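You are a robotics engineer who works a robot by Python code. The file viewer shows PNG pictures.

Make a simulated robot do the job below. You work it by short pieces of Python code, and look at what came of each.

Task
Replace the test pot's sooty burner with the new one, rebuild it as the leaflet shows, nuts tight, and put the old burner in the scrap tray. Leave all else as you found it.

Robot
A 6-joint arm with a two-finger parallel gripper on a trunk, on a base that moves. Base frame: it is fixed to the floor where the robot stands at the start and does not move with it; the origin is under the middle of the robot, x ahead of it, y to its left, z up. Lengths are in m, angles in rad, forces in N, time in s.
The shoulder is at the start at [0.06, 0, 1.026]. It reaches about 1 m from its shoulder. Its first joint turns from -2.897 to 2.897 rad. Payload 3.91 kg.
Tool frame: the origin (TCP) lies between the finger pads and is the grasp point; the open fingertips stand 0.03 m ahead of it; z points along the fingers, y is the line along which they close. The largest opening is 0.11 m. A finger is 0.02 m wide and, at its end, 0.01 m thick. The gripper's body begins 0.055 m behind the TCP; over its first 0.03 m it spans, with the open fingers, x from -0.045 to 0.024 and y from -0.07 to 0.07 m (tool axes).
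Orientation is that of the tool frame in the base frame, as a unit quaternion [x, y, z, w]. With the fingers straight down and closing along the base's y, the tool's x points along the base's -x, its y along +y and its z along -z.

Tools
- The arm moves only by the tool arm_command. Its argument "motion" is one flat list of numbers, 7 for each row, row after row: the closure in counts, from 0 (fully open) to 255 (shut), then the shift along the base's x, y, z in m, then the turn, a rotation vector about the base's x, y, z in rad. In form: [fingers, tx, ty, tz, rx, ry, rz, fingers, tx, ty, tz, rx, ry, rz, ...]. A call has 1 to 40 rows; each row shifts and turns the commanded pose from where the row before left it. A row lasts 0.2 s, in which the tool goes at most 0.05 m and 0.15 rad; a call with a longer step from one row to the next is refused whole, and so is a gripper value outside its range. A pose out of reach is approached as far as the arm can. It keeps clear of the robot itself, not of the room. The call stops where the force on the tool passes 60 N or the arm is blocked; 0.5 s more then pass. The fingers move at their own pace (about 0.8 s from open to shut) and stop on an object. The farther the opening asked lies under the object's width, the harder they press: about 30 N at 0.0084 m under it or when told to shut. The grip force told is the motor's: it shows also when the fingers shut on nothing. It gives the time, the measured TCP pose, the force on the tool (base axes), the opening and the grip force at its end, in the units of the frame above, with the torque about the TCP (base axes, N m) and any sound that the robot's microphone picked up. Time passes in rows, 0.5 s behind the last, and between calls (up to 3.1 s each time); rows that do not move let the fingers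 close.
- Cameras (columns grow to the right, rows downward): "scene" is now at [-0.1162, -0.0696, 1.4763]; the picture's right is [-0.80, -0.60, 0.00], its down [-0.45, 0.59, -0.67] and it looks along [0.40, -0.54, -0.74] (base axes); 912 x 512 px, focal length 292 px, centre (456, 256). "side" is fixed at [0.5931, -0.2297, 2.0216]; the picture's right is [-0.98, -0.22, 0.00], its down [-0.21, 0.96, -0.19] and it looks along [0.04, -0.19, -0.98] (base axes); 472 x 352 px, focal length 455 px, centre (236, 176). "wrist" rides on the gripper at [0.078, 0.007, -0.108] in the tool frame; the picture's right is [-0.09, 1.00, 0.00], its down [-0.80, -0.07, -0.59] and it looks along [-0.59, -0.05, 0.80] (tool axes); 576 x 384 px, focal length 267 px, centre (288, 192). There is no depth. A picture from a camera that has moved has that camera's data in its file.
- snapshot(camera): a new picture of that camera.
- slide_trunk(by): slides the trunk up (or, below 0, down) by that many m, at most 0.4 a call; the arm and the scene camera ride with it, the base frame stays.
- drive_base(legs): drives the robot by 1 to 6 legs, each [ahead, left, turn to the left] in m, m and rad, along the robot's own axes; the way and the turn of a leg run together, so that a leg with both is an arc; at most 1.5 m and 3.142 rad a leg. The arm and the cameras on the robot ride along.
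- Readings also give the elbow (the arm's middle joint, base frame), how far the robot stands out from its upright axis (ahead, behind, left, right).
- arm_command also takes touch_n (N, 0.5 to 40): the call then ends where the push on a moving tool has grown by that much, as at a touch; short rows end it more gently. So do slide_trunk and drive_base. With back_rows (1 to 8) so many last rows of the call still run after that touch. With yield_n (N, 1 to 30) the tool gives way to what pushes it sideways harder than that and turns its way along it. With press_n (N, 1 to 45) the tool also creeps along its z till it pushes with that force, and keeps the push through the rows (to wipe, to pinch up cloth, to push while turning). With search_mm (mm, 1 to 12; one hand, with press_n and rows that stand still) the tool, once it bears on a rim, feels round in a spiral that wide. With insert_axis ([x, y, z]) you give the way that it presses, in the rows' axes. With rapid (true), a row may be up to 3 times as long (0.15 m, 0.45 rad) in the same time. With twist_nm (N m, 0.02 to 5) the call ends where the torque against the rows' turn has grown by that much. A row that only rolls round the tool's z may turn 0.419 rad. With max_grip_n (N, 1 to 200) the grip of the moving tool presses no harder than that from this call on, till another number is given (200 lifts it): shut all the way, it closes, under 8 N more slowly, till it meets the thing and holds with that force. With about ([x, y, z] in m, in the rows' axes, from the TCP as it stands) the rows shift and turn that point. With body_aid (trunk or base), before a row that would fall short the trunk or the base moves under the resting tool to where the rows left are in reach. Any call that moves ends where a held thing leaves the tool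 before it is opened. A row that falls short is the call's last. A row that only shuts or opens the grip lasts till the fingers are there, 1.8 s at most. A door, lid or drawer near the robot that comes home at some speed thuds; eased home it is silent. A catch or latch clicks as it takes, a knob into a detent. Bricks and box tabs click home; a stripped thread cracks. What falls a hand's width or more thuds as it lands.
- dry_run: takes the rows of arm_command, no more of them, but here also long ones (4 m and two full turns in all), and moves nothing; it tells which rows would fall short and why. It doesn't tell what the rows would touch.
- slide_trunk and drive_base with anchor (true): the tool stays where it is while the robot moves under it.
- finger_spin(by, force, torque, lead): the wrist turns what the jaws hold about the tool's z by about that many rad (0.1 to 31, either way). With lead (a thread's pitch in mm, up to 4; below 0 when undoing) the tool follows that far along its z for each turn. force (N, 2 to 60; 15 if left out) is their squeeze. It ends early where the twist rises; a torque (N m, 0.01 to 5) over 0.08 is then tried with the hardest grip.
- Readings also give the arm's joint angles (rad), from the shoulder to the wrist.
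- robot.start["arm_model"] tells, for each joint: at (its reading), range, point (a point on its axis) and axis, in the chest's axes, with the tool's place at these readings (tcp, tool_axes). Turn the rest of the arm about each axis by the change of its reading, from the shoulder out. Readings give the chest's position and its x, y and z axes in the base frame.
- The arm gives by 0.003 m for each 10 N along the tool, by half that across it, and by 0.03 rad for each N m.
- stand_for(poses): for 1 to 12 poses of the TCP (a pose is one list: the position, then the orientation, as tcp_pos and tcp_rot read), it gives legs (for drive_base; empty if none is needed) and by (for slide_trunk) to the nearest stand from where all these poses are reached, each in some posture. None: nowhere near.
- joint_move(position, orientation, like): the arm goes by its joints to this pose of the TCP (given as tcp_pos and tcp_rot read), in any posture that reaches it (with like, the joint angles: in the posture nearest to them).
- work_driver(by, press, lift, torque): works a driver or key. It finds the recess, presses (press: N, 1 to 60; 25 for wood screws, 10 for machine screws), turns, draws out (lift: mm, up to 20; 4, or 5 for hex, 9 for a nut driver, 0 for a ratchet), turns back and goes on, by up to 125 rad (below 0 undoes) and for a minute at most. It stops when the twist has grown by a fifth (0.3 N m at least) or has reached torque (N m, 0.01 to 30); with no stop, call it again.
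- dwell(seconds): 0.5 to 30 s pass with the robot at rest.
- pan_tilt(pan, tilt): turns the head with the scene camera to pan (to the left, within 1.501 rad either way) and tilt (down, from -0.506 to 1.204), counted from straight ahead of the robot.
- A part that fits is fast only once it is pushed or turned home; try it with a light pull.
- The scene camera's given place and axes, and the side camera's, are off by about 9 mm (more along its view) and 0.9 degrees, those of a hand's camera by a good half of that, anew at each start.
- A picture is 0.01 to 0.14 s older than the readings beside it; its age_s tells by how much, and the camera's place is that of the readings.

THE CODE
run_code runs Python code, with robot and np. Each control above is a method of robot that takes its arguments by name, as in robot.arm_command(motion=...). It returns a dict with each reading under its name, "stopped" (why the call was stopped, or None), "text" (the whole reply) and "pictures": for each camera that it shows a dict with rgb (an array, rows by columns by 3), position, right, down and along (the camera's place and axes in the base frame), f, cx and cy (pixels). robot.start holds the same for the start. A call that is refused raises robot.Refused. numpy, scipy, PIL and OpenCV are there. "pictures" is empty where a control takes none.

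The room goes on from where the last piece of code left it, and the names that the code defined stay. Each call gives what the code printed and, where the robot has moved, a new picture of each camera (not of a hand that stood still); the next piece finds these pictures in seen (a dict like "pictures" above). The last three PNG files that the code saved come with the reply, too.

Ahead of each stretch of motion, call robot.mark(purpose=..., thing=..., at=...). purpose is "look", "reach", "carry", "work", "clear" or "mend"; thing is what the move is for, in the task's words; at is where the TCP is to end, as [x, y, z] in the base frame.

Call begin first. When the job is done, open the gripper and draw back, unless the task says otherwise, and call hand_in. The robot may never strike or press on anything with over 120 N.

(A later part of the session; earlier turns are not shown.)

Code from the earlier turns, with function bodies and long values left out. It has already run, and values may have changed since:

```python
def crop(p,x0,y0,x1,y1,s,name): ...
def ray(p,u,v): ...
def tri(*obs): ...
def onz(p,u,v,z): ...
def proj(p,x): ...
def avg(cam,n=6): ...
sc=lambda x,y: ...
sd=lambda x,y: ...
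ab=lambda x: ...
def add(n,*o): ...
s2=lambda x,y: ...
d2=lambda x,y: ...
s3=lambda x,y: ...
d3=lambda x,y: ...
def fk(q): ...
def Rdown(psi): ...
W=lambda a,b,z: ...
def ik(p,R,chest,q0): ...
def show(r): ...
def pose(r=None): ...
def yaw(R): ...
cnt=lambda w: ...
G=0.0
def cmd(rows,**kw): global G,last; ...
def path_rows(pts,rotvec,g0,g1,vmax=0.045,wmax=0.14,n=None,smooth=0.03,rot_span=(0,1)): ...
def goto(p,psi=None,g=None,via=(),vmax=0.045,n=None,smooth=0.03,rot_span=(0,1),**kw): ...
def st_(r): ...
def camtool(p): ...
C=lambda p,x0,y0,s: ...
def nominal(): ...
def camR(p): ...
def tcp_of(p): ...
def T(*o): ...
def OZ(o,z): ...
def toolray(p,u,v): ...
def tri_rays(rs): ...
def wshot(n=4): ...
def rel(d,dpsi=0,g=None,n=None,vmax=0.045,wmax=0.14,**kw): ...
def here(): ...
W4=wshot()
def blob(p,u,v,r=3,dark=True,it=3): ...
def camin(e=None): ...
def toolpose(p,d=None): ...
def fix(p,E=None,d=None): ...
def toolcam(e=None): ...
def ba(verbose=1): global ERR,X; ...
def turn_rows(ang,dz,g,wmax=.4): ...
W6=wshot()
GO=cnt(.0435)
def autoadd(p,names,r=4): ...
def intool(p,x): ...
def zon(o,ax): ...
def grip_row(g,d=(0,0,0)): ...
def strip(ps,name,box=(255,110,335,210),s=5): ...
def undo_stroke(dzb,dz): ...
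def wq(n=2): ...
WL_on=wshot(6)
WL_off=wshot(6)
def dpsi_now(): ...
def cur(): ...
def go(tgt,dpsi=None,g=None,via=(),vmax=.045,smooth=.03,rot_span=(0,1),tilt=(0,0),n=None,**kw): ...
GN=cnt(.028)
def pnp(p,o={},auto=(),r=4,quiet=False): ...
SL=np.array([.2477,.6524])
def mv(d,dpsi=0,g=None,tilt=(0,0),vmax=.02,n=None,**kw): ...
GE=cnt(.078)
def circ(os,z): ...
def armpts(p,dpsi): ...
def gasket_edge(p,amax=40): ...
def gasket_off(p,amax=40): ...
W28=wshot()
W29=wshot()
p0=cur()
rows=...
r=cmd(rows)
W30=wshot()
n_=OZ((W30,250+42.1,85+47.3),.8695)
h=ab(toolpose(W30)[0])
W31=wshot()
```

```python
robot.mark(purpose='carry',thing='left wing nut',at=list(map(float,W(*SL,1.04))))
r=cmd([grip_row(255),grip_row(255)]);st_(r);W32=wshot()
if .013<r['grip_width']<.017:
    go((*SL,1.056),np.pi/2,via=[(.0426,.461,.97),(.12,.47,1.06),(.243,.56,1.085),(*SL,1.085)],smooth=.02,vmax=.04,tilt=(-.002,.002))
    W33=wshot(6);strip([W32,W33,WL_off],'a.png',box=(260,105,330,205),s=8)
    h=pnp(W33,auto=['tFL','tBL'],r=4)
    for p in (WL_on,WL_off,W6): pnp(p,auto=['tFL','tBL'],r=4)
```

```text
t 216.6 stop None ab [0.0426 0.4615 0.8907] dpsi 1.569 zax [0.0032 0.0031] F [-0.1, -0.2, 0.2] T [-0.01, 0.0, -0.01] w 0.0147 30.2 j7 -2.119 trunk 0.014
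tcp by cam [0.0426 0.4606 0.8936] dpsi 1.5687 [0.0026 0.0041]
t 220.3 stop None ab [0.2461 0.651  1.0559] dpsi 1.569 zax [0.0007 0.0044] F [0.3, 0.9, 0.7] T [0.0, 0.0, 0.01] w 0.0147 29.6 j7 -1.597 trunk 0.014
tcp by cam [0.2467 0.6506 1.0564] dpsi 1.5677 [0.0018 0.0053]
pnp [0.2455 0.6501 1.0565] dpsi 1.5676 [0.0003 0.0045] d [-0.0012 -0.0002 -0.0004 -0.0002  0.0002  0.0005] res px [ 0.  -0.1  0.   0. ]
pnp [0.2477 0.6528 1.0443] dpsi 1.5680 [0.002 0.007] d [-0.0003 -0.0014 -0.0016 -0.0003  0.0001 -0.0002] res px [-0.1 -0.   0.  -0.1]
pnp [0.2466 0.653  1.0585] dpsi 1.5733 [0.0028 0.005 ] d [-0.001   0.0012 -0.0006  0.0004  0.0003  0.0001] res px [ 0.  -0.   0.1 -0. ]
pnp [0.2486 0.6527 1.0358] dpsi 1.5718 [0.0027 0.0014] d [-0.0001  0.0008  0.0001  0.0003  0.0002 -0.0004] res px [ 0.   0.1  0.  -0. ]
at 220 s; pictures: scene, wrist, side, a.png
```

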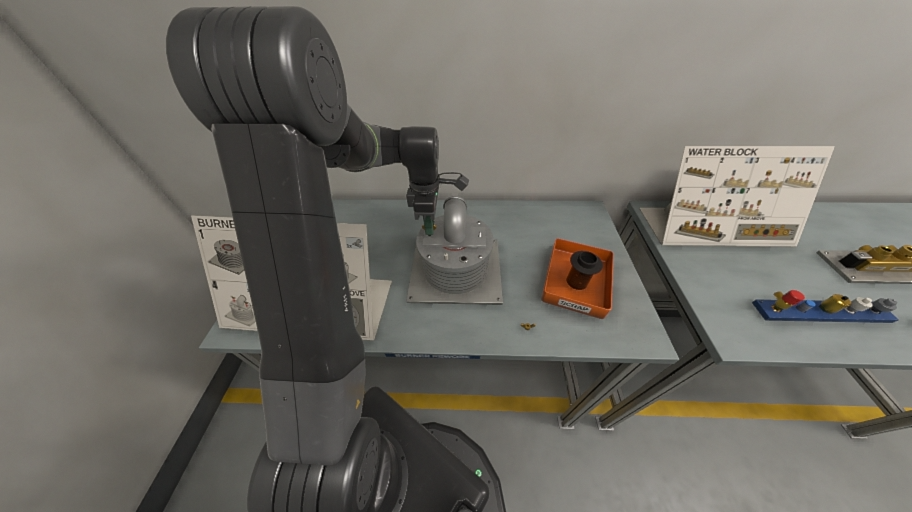

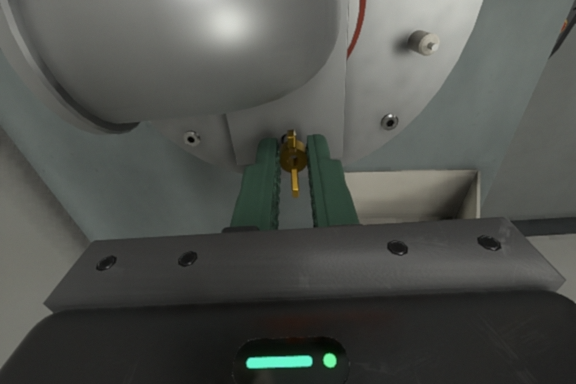

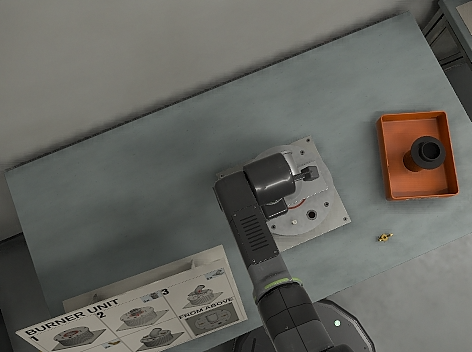

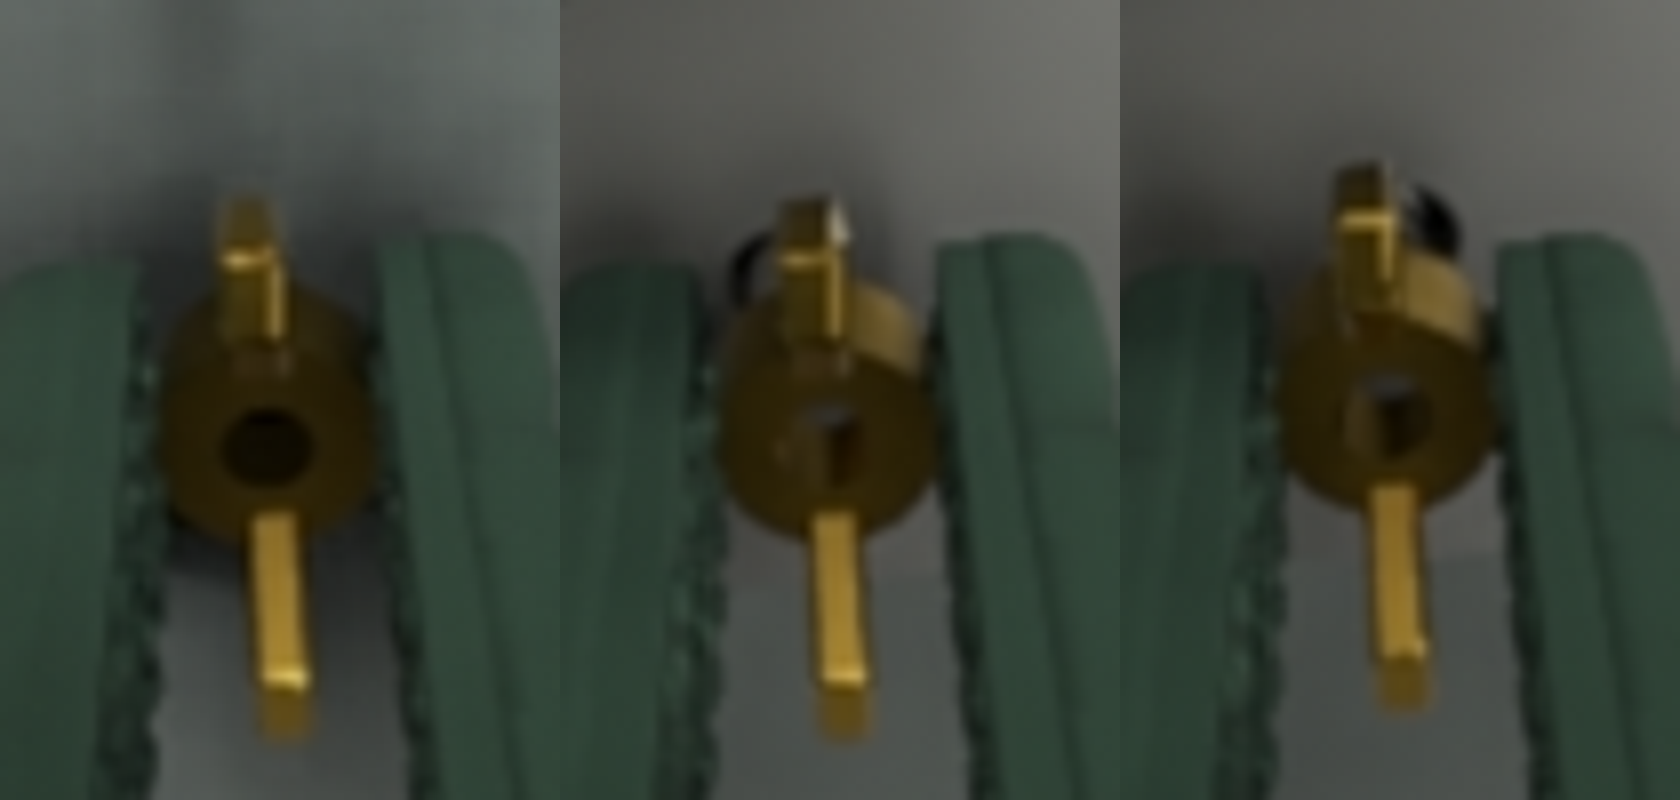

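```python
TL=np.array([.2471,.6527])
mv(np.r_[(TL-h[:2])*.8,1.0525-h[2]],n=3)
W34=wshot(6);h=pnp(W34,auto=['tFL','tBL'],r=4);strip([W33,W34],'a.png',box=(260,105,330,205),s=8)
```

```text
t 221.4 stop None ab [0.2472 0.6512 1.0528] dpsi 1.569 zax [0.0007 0.0044] F [0.3, -0.2, 0.2] T [-0.01, 0.01, -0.01] w 0.0147 29.8 j7 -1.593 trunk 0.014
tcp by cam [0.2473 0.6535 1.0535] dpsi 1.5694 [-0.0003  0.0033]
pnp [0.2475 0.6529 1.0525] dpsi 1.5688 [-0.0017  0.003 ] d [-0.0002  0.0007 -0.0016  0.0003  0.0001 -0.    ] res px [-0.1 -0.   0.1 -0. ]
at 221 s; pictures: scene, wrist, side, a.png
```

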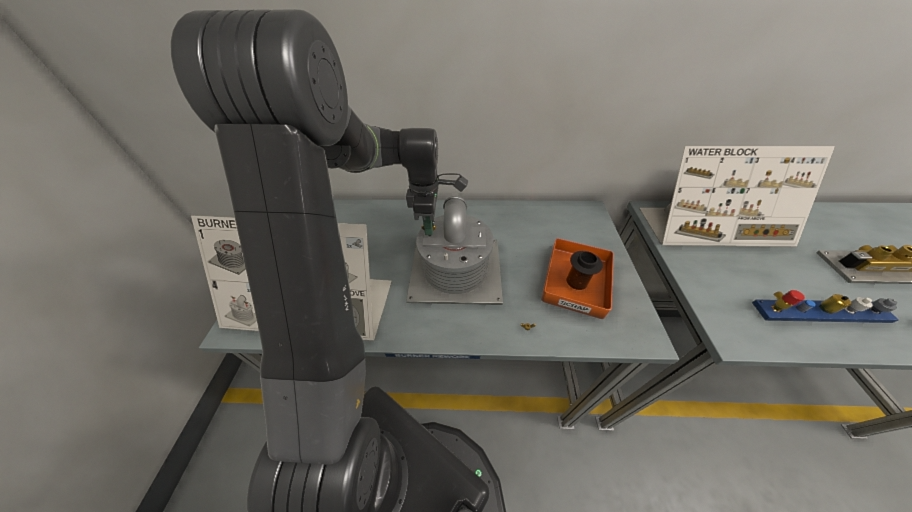

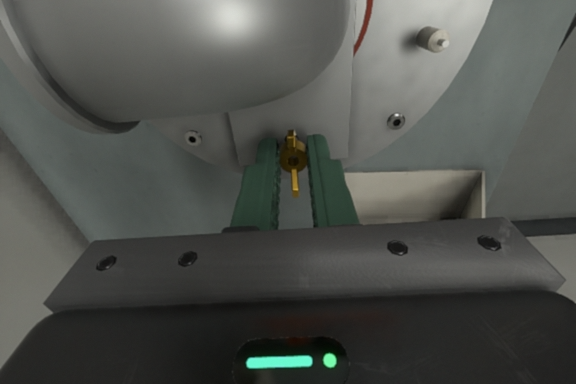

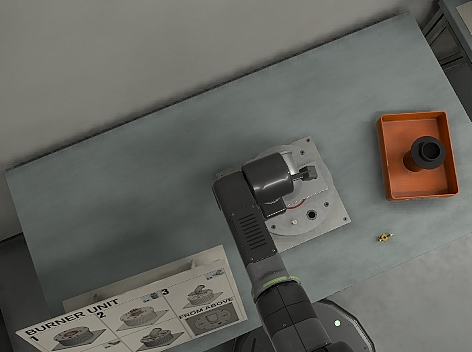

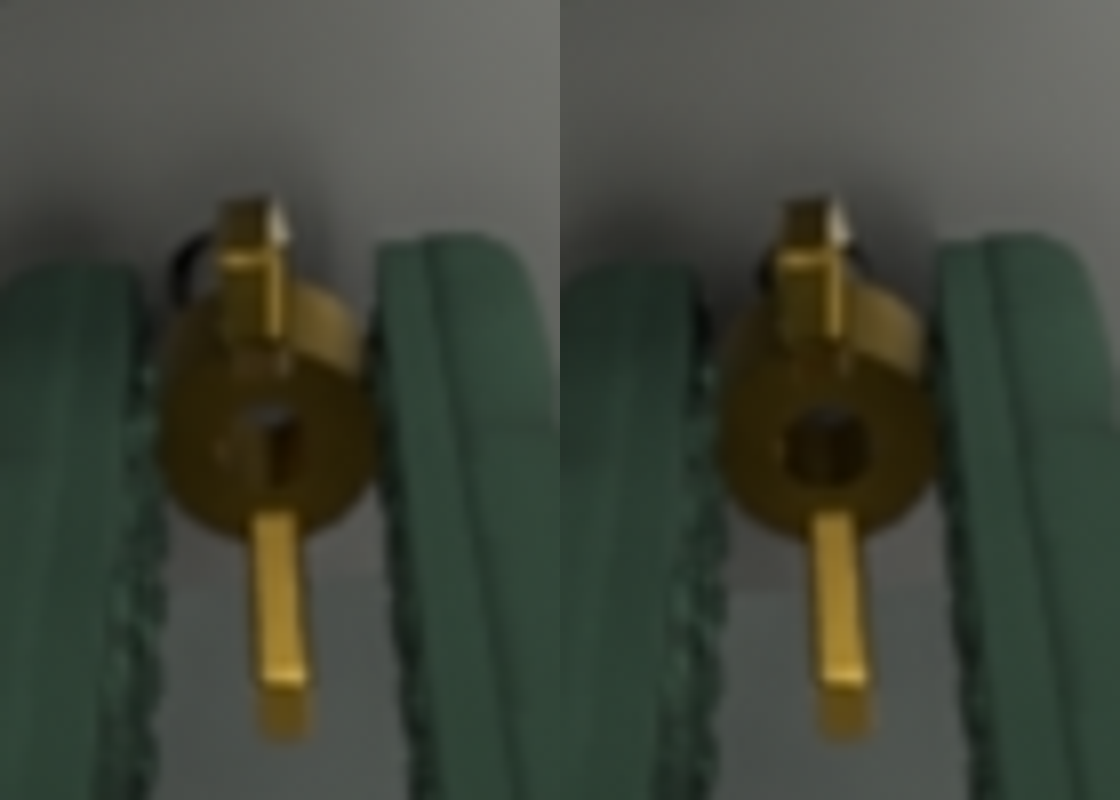

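```python
r=cmd([grip_row(255,(-.0003,-.0001,-.001))]+[grip_row(255,(0,0,-.001))]*17,touch_n=5);st_(r)
W35=wshot(6);h=pnp(W35,auto=['tFL','tBL'],r=4);strip([W34,W35,WL_on],'a.png',box=(260,105,330,205),s=8)
```

```text
t 223.8 stop stopped in row 10: the force on the tool changed by as much as was asked; the commanded pose now lies on the row's line, as far along as the tool got ab [0.247  0.6525 1.0455] dpsi 1.569 zax [-0.0006  0.0019] F [-2.3, -1.1, -1.3] T [-0.02, 0.05, -0.01] w 0.0147 30.2 j7 -1.592 trunk 0.014
tcp by cam [0.2477 0.6531 1.0441] dpsi 1.5687 [-0.0002  0.0029]
pnp [0.2473 0.6527 1.045 ] dpsi 1.5680 [-0.0016  0.0025] d [-0.0005  0.0002  0.0003  0.0001  0.0001 -0.0001] res px [ 0.  0. -0. -0.]
at 224 s; pictures: scene, wrist, side, a.png
```

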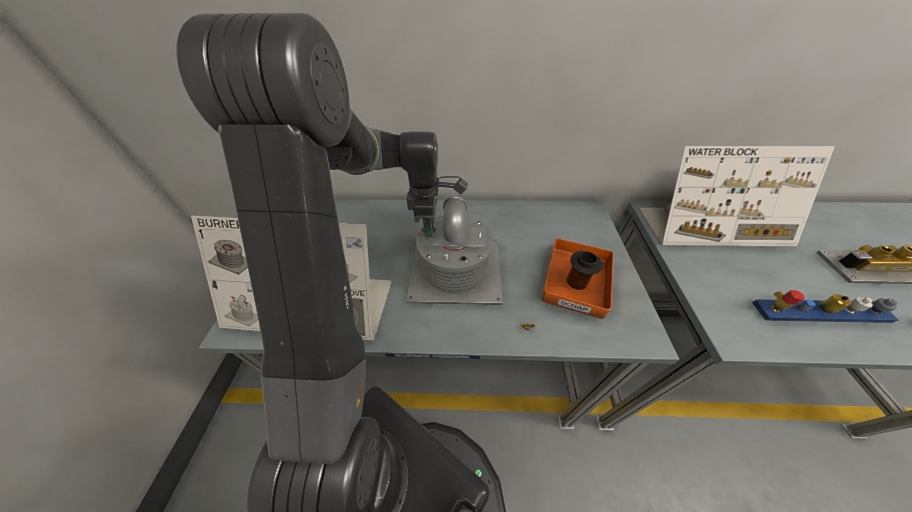

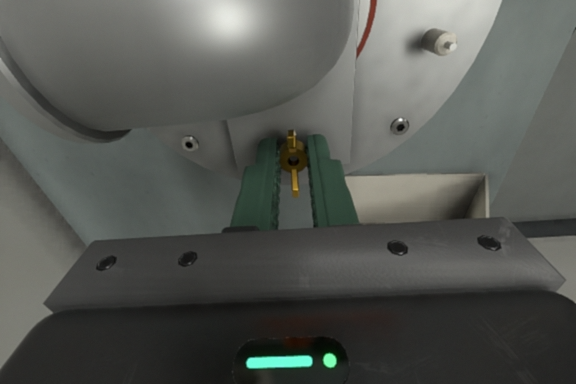

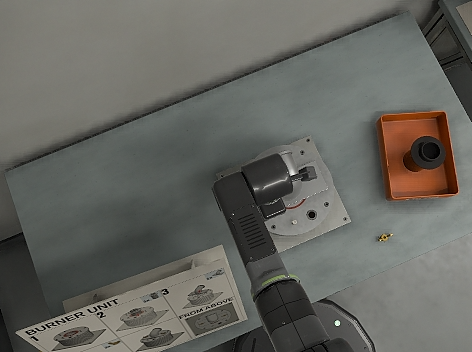

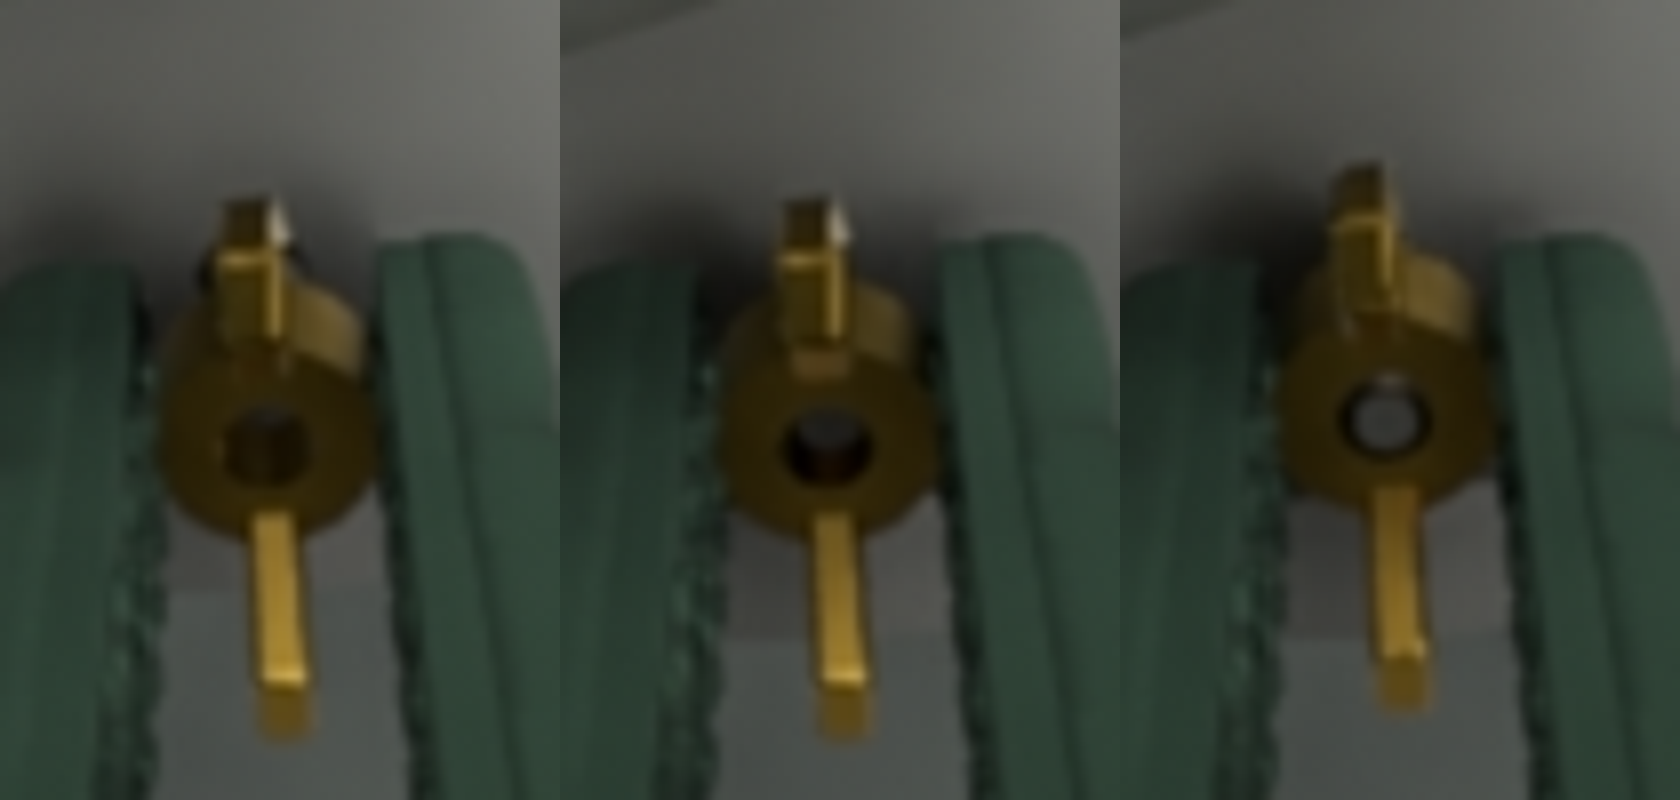

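```python
r=cmd([grip_row(255,(-.0006,0,0))]+[grip_row(255,(0,0,-.001))]*10,touch_n=6);st_(r)
W36=wshot(6);h=pnp(W36,auto=['tFL','tBL'],r=4);strip([W35,W36,WL_on],'a.png',box=(260,105,330,205),s=8)
```

```text
t 225.6 stop stopped in row 7: the force on the tool changed by as much as was asked; the commanded pose now lies on the row's line, as far along as the tool got ab [0.2486 0.6526 1.0407] dpsi 1.569 zax [-0.0006  0.0019] F [-2.8, -2.7, -0.6] T [-0.05, 0.0, 0.0] w 0.0147 30.0 j7 -1.592 trunk 0.014
tcp by cam [0.2473 0.6531 1.0404] dpsi 1.5673 [0.0005 0.0042]
pnp [0.2469 0.6527 1.0407] dpsi 1.5673 [-0.0007  0.0035] d [-0.0004  0.0002 -0.0003 -0.0002 -0.0001  0.0006] res px [-0.  -0.1  0.   0.1]
at 226 s; pictures: scene, wrist, side, a.png
```

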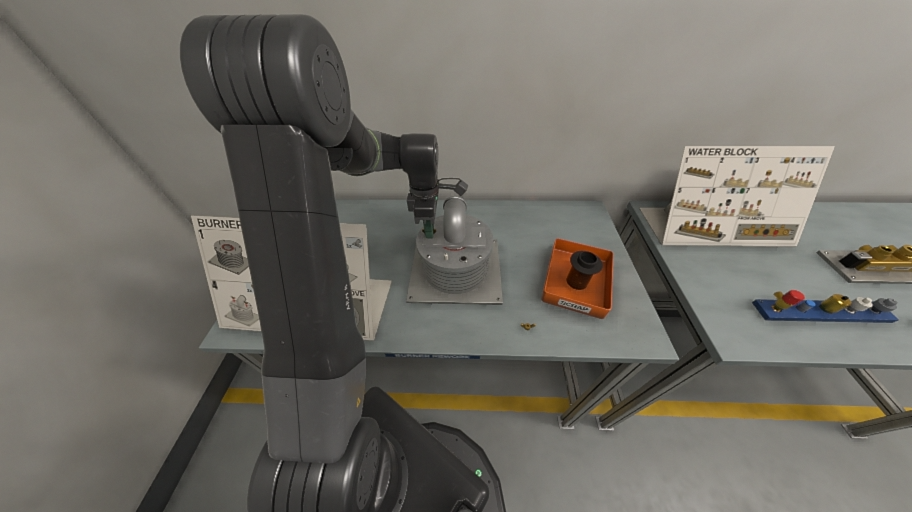

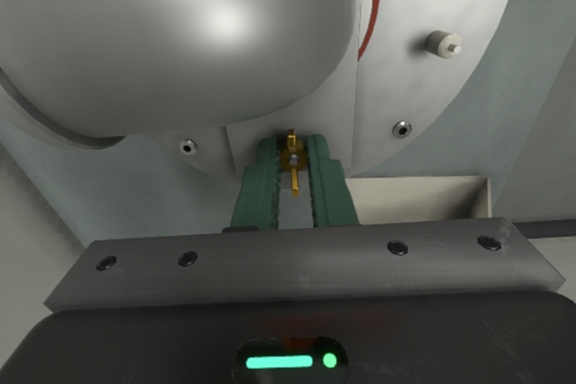

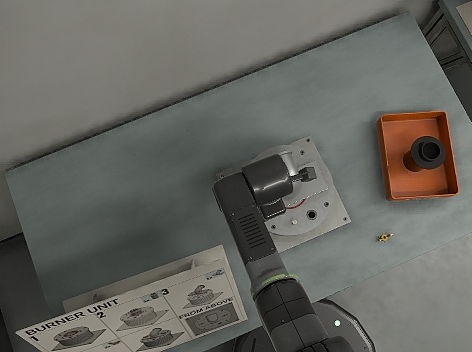

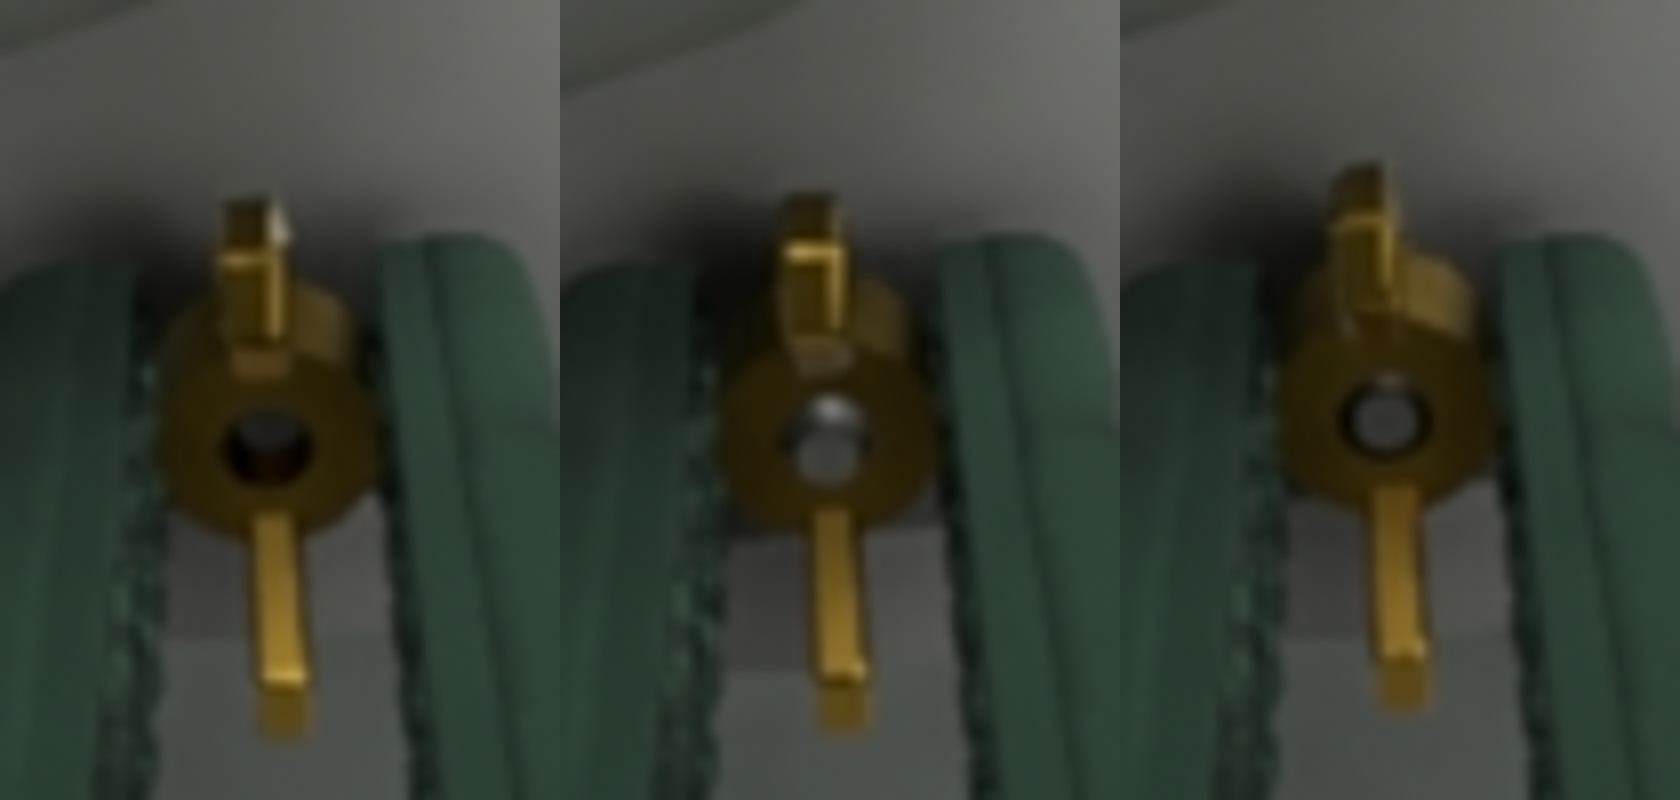

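```python
robot.mark(purpose='work',thing='left wing nut',at=list(map(float,W(*SL,1.036))))
def pr(r):
    p,R=pose(r);print(r['time'],r['stopped'],ab(p),'dpsi %.2f'%dpsi_now(),r['ft_force'],r['wrist_torque'][2],r['grip_width'],[l for l in r['text'].split('\n') if l.split(':')[0] not in r and l!=r['stopped']])
r=cmd([grip_row(255,(0,0,-.0013))]+turn_rows(-np.pi,-.0005,255,.3),twist_nm=.25);pr(r);ims=[W36,wq()];nL=1
def do_stroke(dzb,dz,tw=.25,wmax=.4,ang=np.pi):
    r=cmd([grip_row(GO)]+turn_rows(np.pi,dzb,GO)+[grip_row(255)])
    if r['stopped'] or r['grip_width']>.016: pr(r);return r
    r=cmd(turn_rows(-ang,dz,255,wmax),twist_nm=tw);pr(r);return r
if not r['stopped']:
    r=do_stroke(.0013,-.0008);ims.append(wq());nL=2
strip(ims,'a.png',box=(260,105,330,205),s=8)
```

```text
228.8 None [0.2482 0.6528 1.0414] dpsi -1.57 [0.3, 6.0, 3.7] 0.01 0.0147 []
235.2 None [0.2476 0.6535 1.0398] dpsi -1.57 [0.8, 2.0, -0.8] 0.03 0.0147 []
at 235 s; pictures: scene, wrist, side, a.png
```

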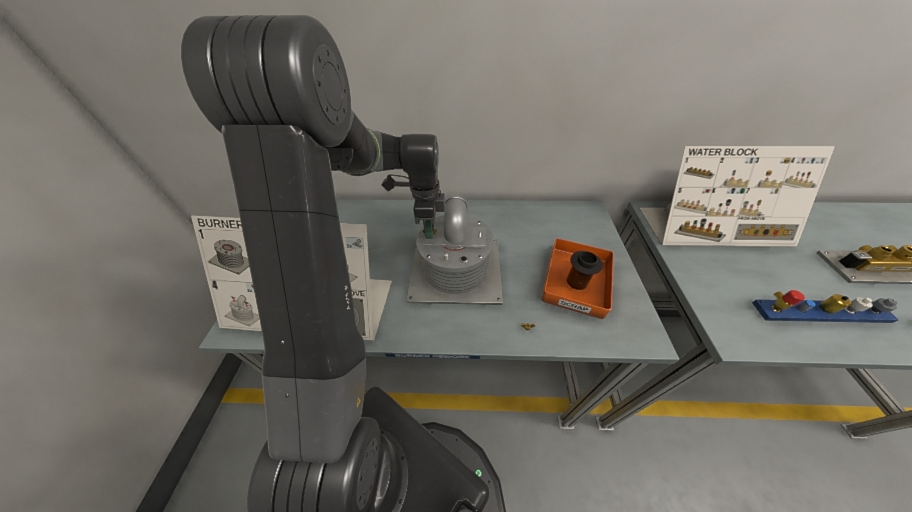

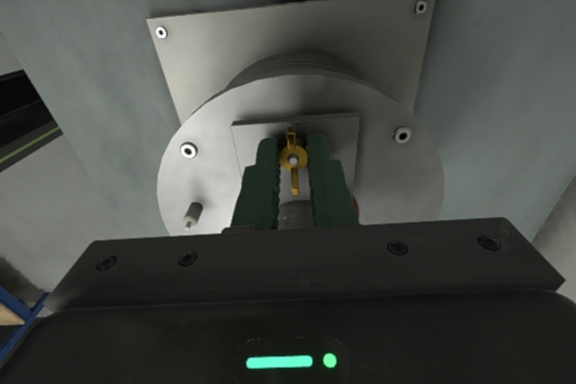

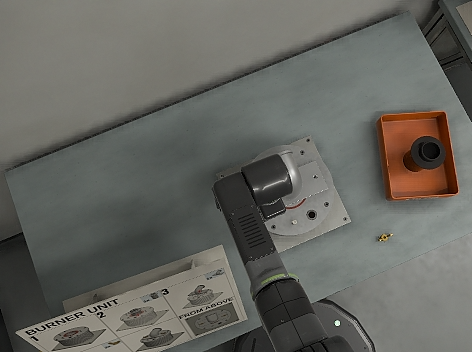

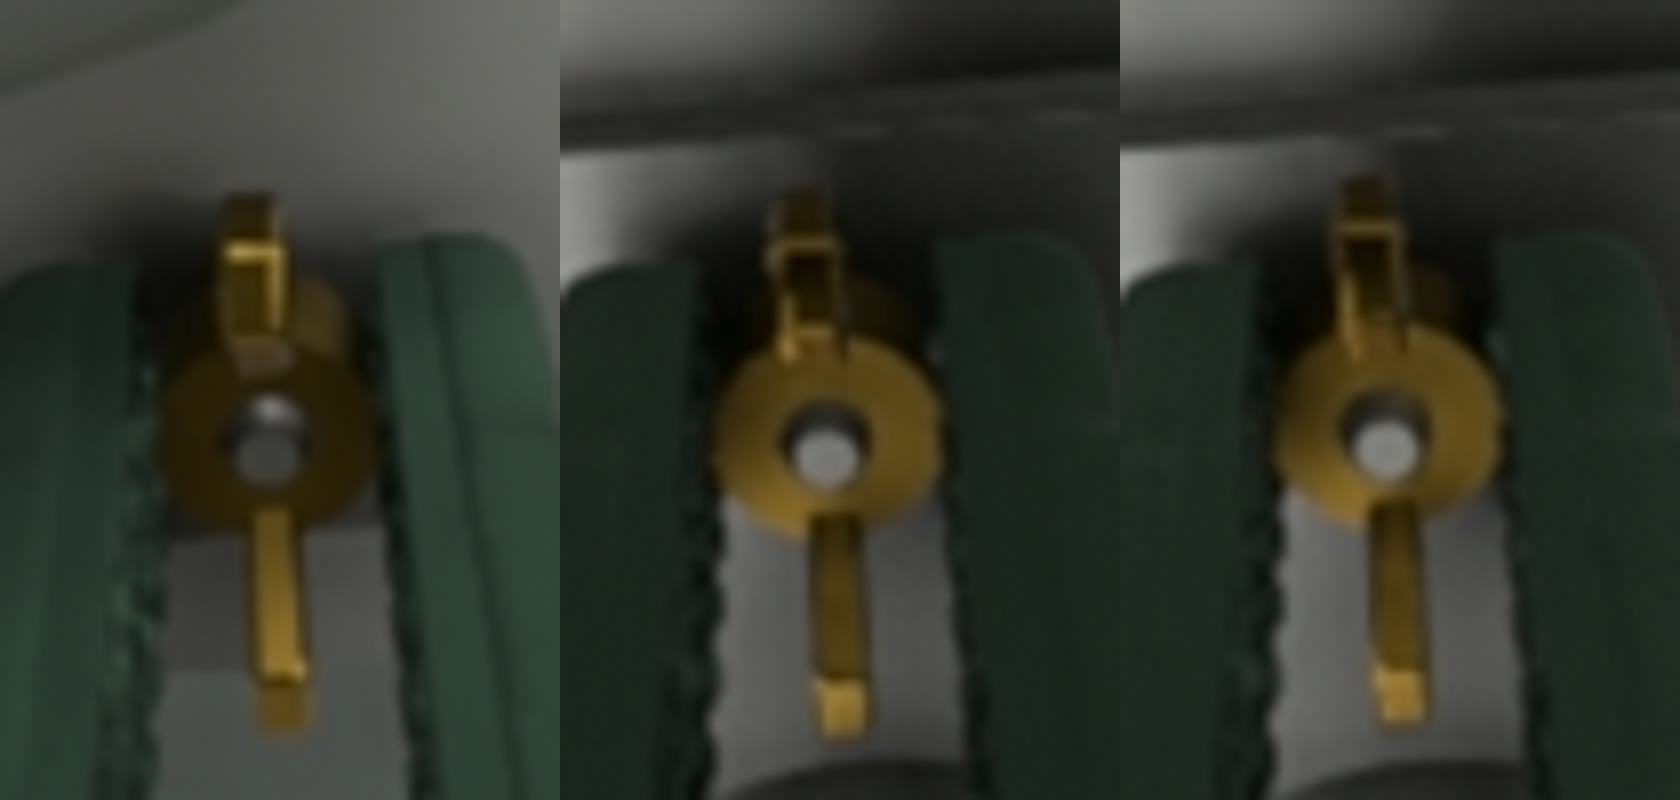

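```python
ims=ims[-1:]
for i in range(4):
    r=do_stroke(0.0001,-.0006,tw=.15);ims.append(wq());nL+=1
    if r['stopped'] or r['grip_width']>.016: break
print(nL);strip(ims+[W4],'a.png',box=(270,115,320,205),s=6)
```

```text
241.3 None [0.2497 0.6532 1.0394] dpsi -1.57 [0.1, 4.9, 0.6] 0.05 0.0147 []
248.4 None [0.2486 0.6527 1.0387] dpsi -1.57 [-0.6, 2.4, 2.5] 0.04 0.0147 []
254.3 None [0.2491 0.6526 1.0391] dpsi -1.57 [-1.2, 3.7, 1.6] 0.06 0.0147 []
260.7 None [0.2484 0.6525 1.0374] dpsi -1.57 [2.0, 3.5, 1.8] 0.01 0.0147 []
6
at 261 s; pictures: scene, wrist, side, a.png
```

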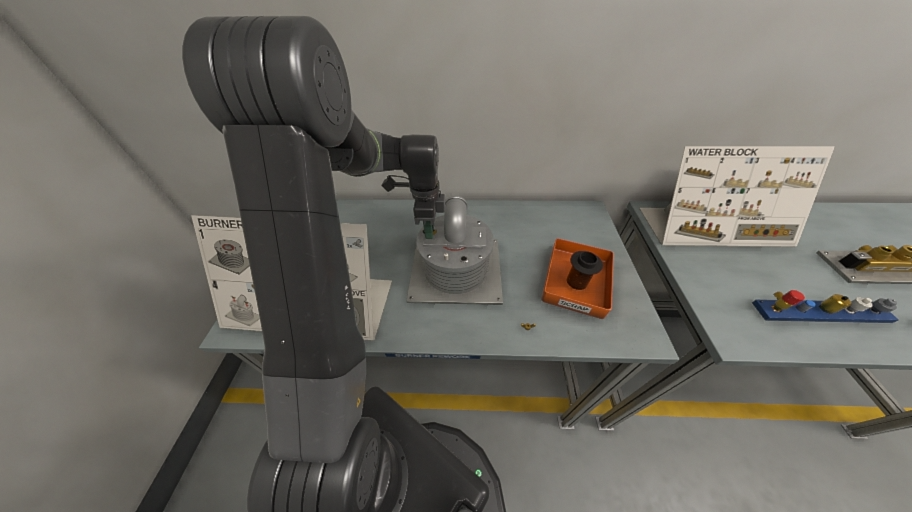

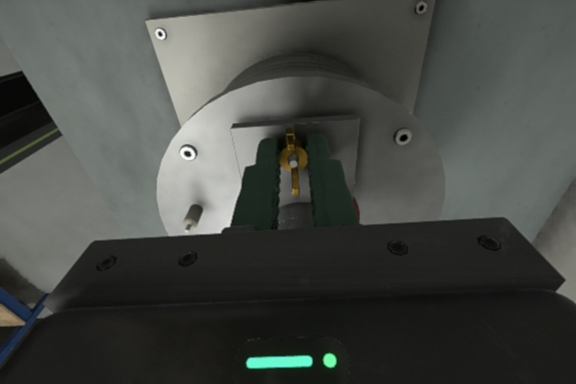

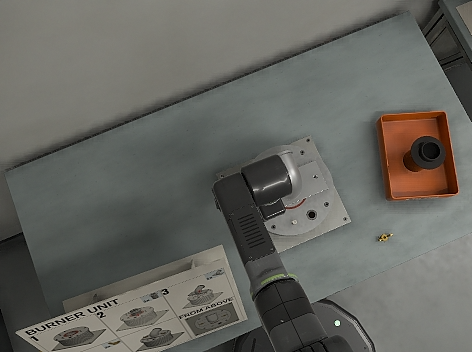

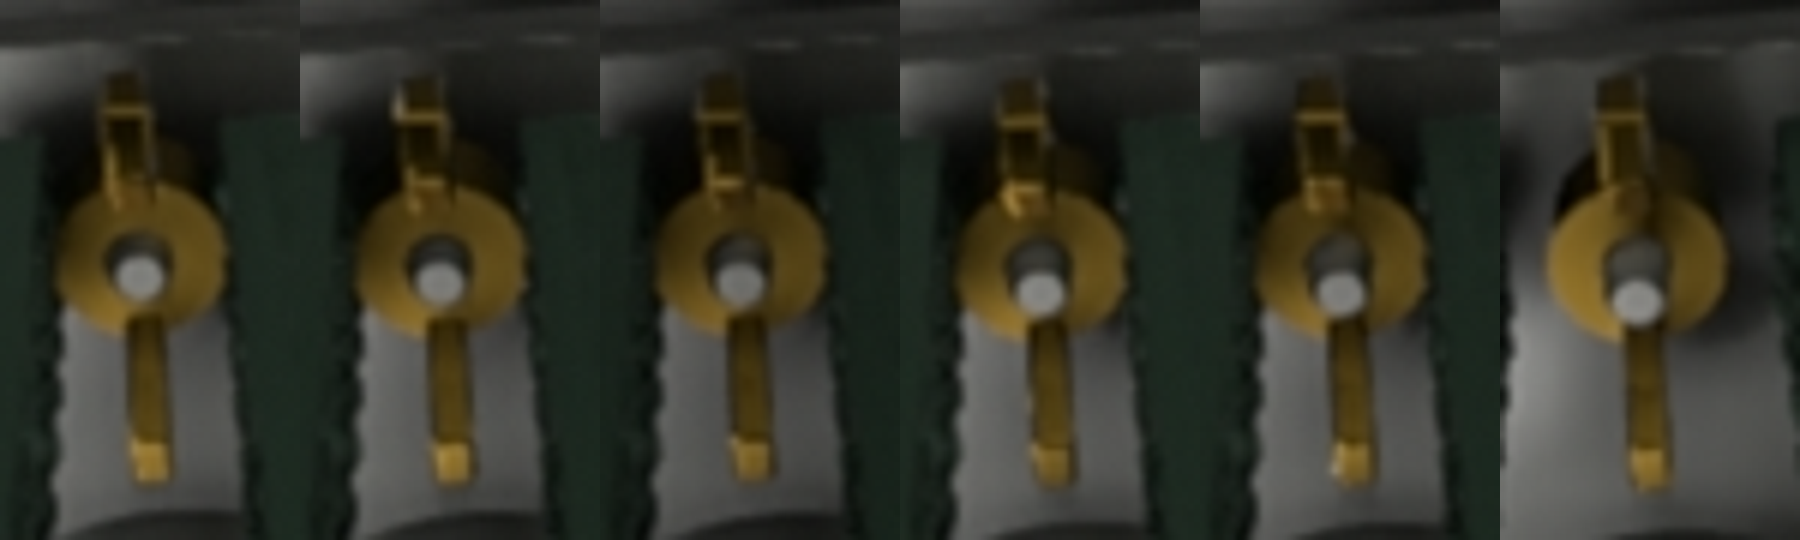

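```python
ims=ims[-1:]
r=do_stroke(0.0002,-.0005,tw=.15);ims.append(wq());nL+=1
if not r['stopped']:
    r=do_stroke(0.0001,-.0005,tw=.2,wmax=.15,ang=np.pi+.5);ims.append(wq());nL+=1
print(nL);strip(ims+[W4],'a.png',box=(265,115,325,205),s=7)
```

```text
267.2 None [0.248  0.6517 1.0371] dpsi -1.56 [1.4, 3.8, -0.9] -0.01 0.0147 []
276.9 None [0.2472 0.6533 1.0371] dpsi -2.08 [-1.3, 3.1, 0.3] 0.02 0.0146 []
8
at 277 s; pictures: scene, wrist, side, a.png
```

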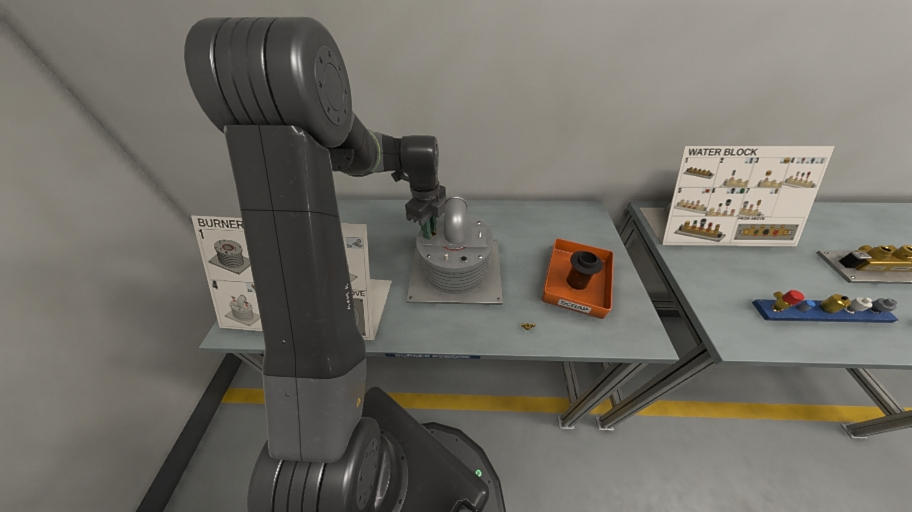

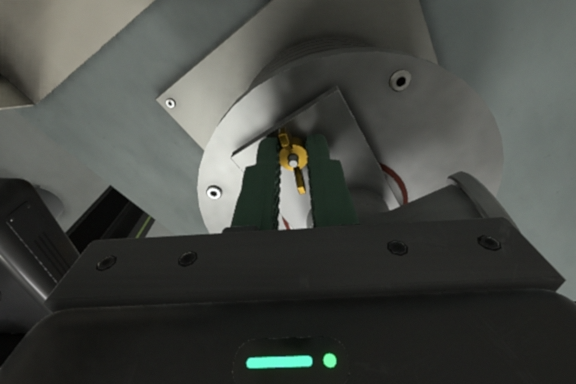

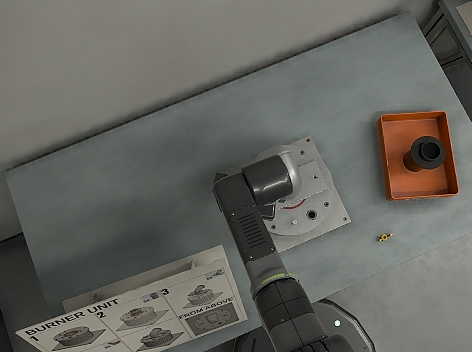

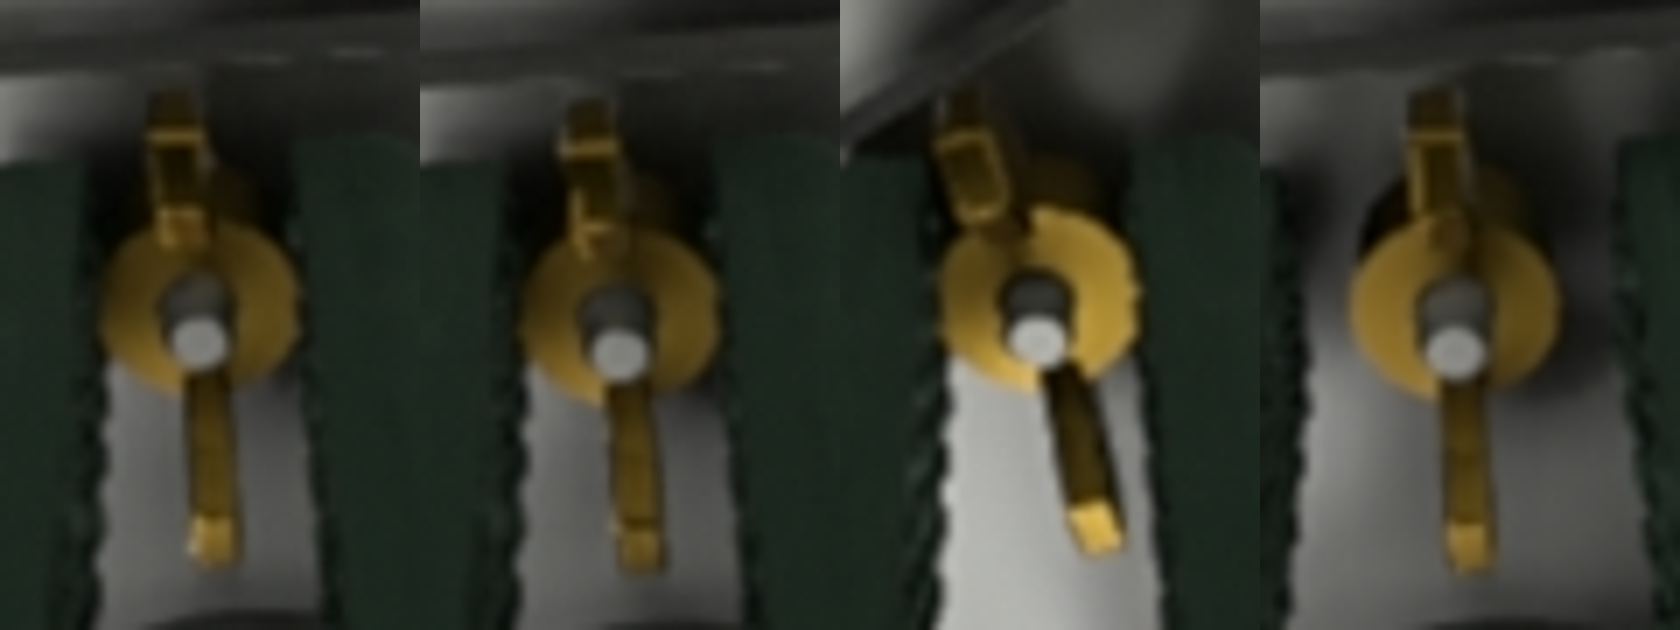

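```python
r=cmd([[255,0,0,0,0,0,-.05]]*12,twist_nm=.25);pr(r);ims.append(wq(4))
strip(ims[-2:]+[W4],'a.png',box=(255,115,335,205),s=7)
```

```text
279.6 None [0.2473 0.6532 1.0371] dpsi -2.67 [-1.0, 4.8, 0.9] 0.04 0.0142 []
at 280 s; pictures: scene, wrist, side, a.png
```

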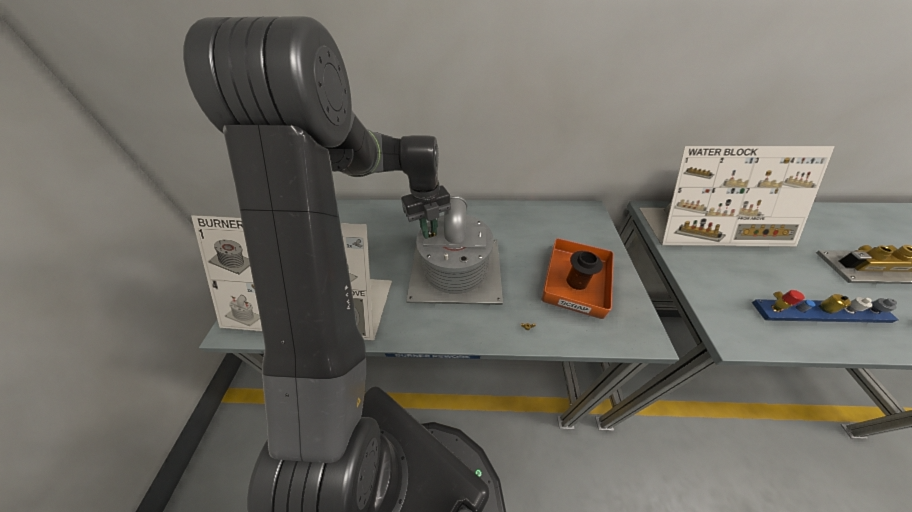

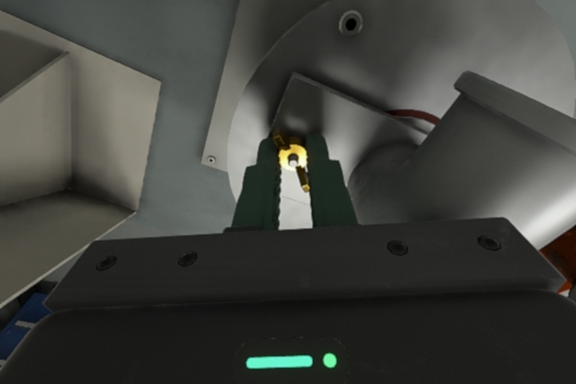

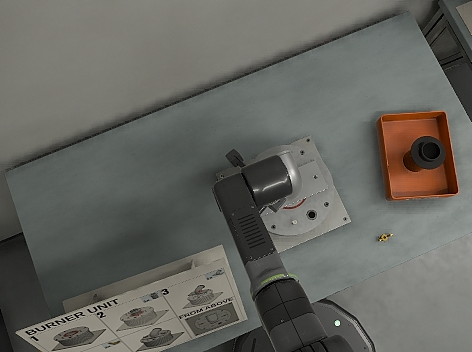

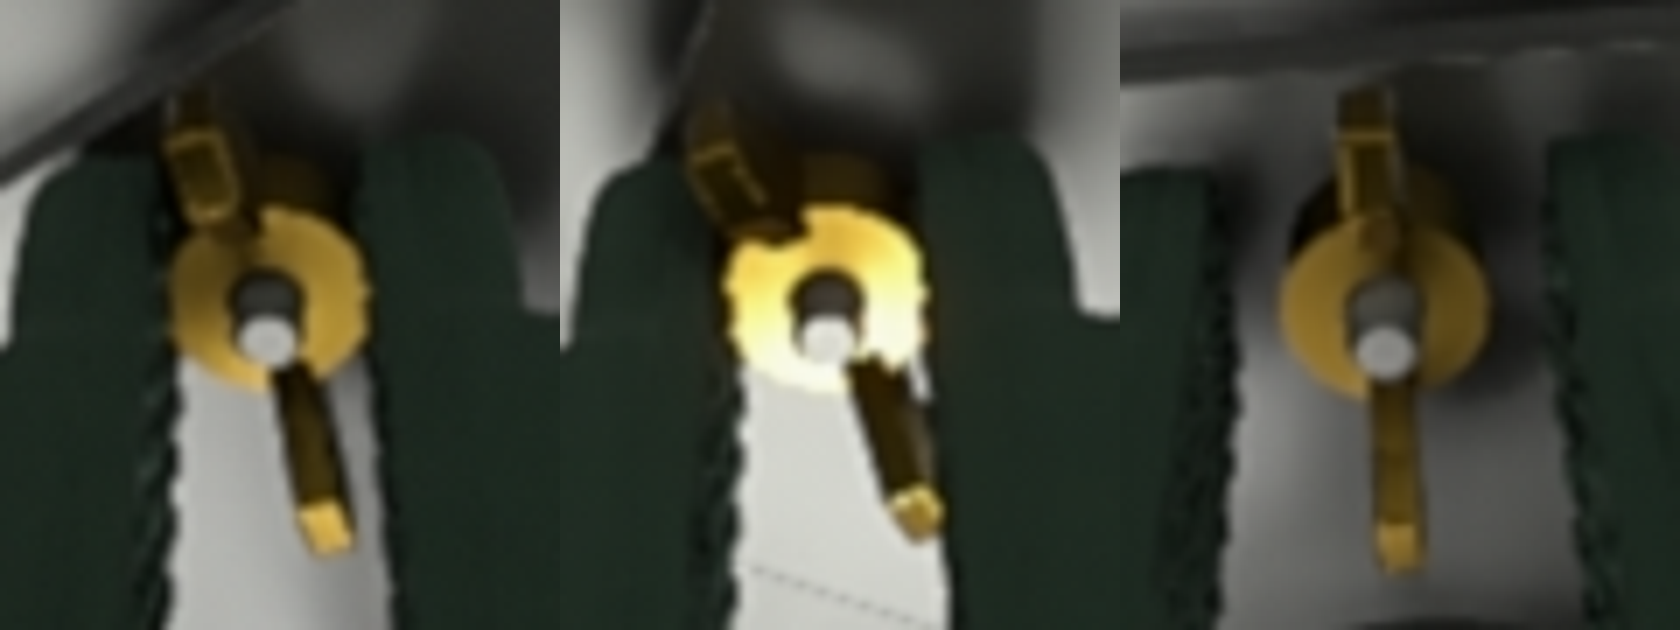

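```python
def tz(u,v,z): return onz(toolcam(),u,v,z)
def wing_lag(hub,tip,zh=.0225):
    a=tz(*hub,zh);b=tz(*tip,zh-.0105);d=a-b;return a,b,np.linalg.norm(d[:2]),-np.arctan2(d[1],d[0])
print(wing_lag((255+(826-560)/7,115+300/7),(255+(916-560)/7,115+514/7)))
print(wing_lag((255+268/7,115+300/7),(255+326/7,115+528/7)))
print(wing_lag((255+(1385-1120)/7,115+310/7),(255+(1398-1120)/7,115+547/7),.0212))
```

```text
(array([0.0009, 0.    , 0.0225]), array([-0.0128,  0.006 ,  0.012 ]), np.float64(0.014953689604242293), np.float64(0.41264900087573325))
(array([0.0009, 0.0002, 0.0225]), array([-0.014 ,  0.0036,  0.012 ]), np.float64(0.015258337589901683), np.float64(0.22637376629996264))
(array([ 0.0007, -0.0001,  0.0212]), array([-0.0146, -0.0003,  0.0107]), np.float64(0.015333077759794242), np.float64(-0.011129400412831725))
at 280 s; pictures: none, as the robot has not moved
```

```python
r=cmd([[GO,0,.0004,0,0,0,0],grip_row(GO)]+turn_rows(np.pi+.41,-.0003,GO)+[grip_row(255)]);pr(r);ims=[wq(3)]
if r['grip_width']<.016:
    r=cmd(turn_rows(-2.7,-.0003,255,.15),twist_nm=.15);pr(r);ims.append(wq(4))
strip(ims+[W4],'a.png',box=(255,115,335,205),s=7)
```

```text
284.1 None [0.2473 0.6533 1.0371] dpsi 0.88 [-2.4, 1.1, 1.0] 0.02 0.0149 []
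288.3 None [0.2477 0.6535 1.0367] dpsi -1.82 [-0.2, 1.7, 2.4] 0.06 0.0149 []
at 288 s; pictures: scene, wrist, side, a.png
```

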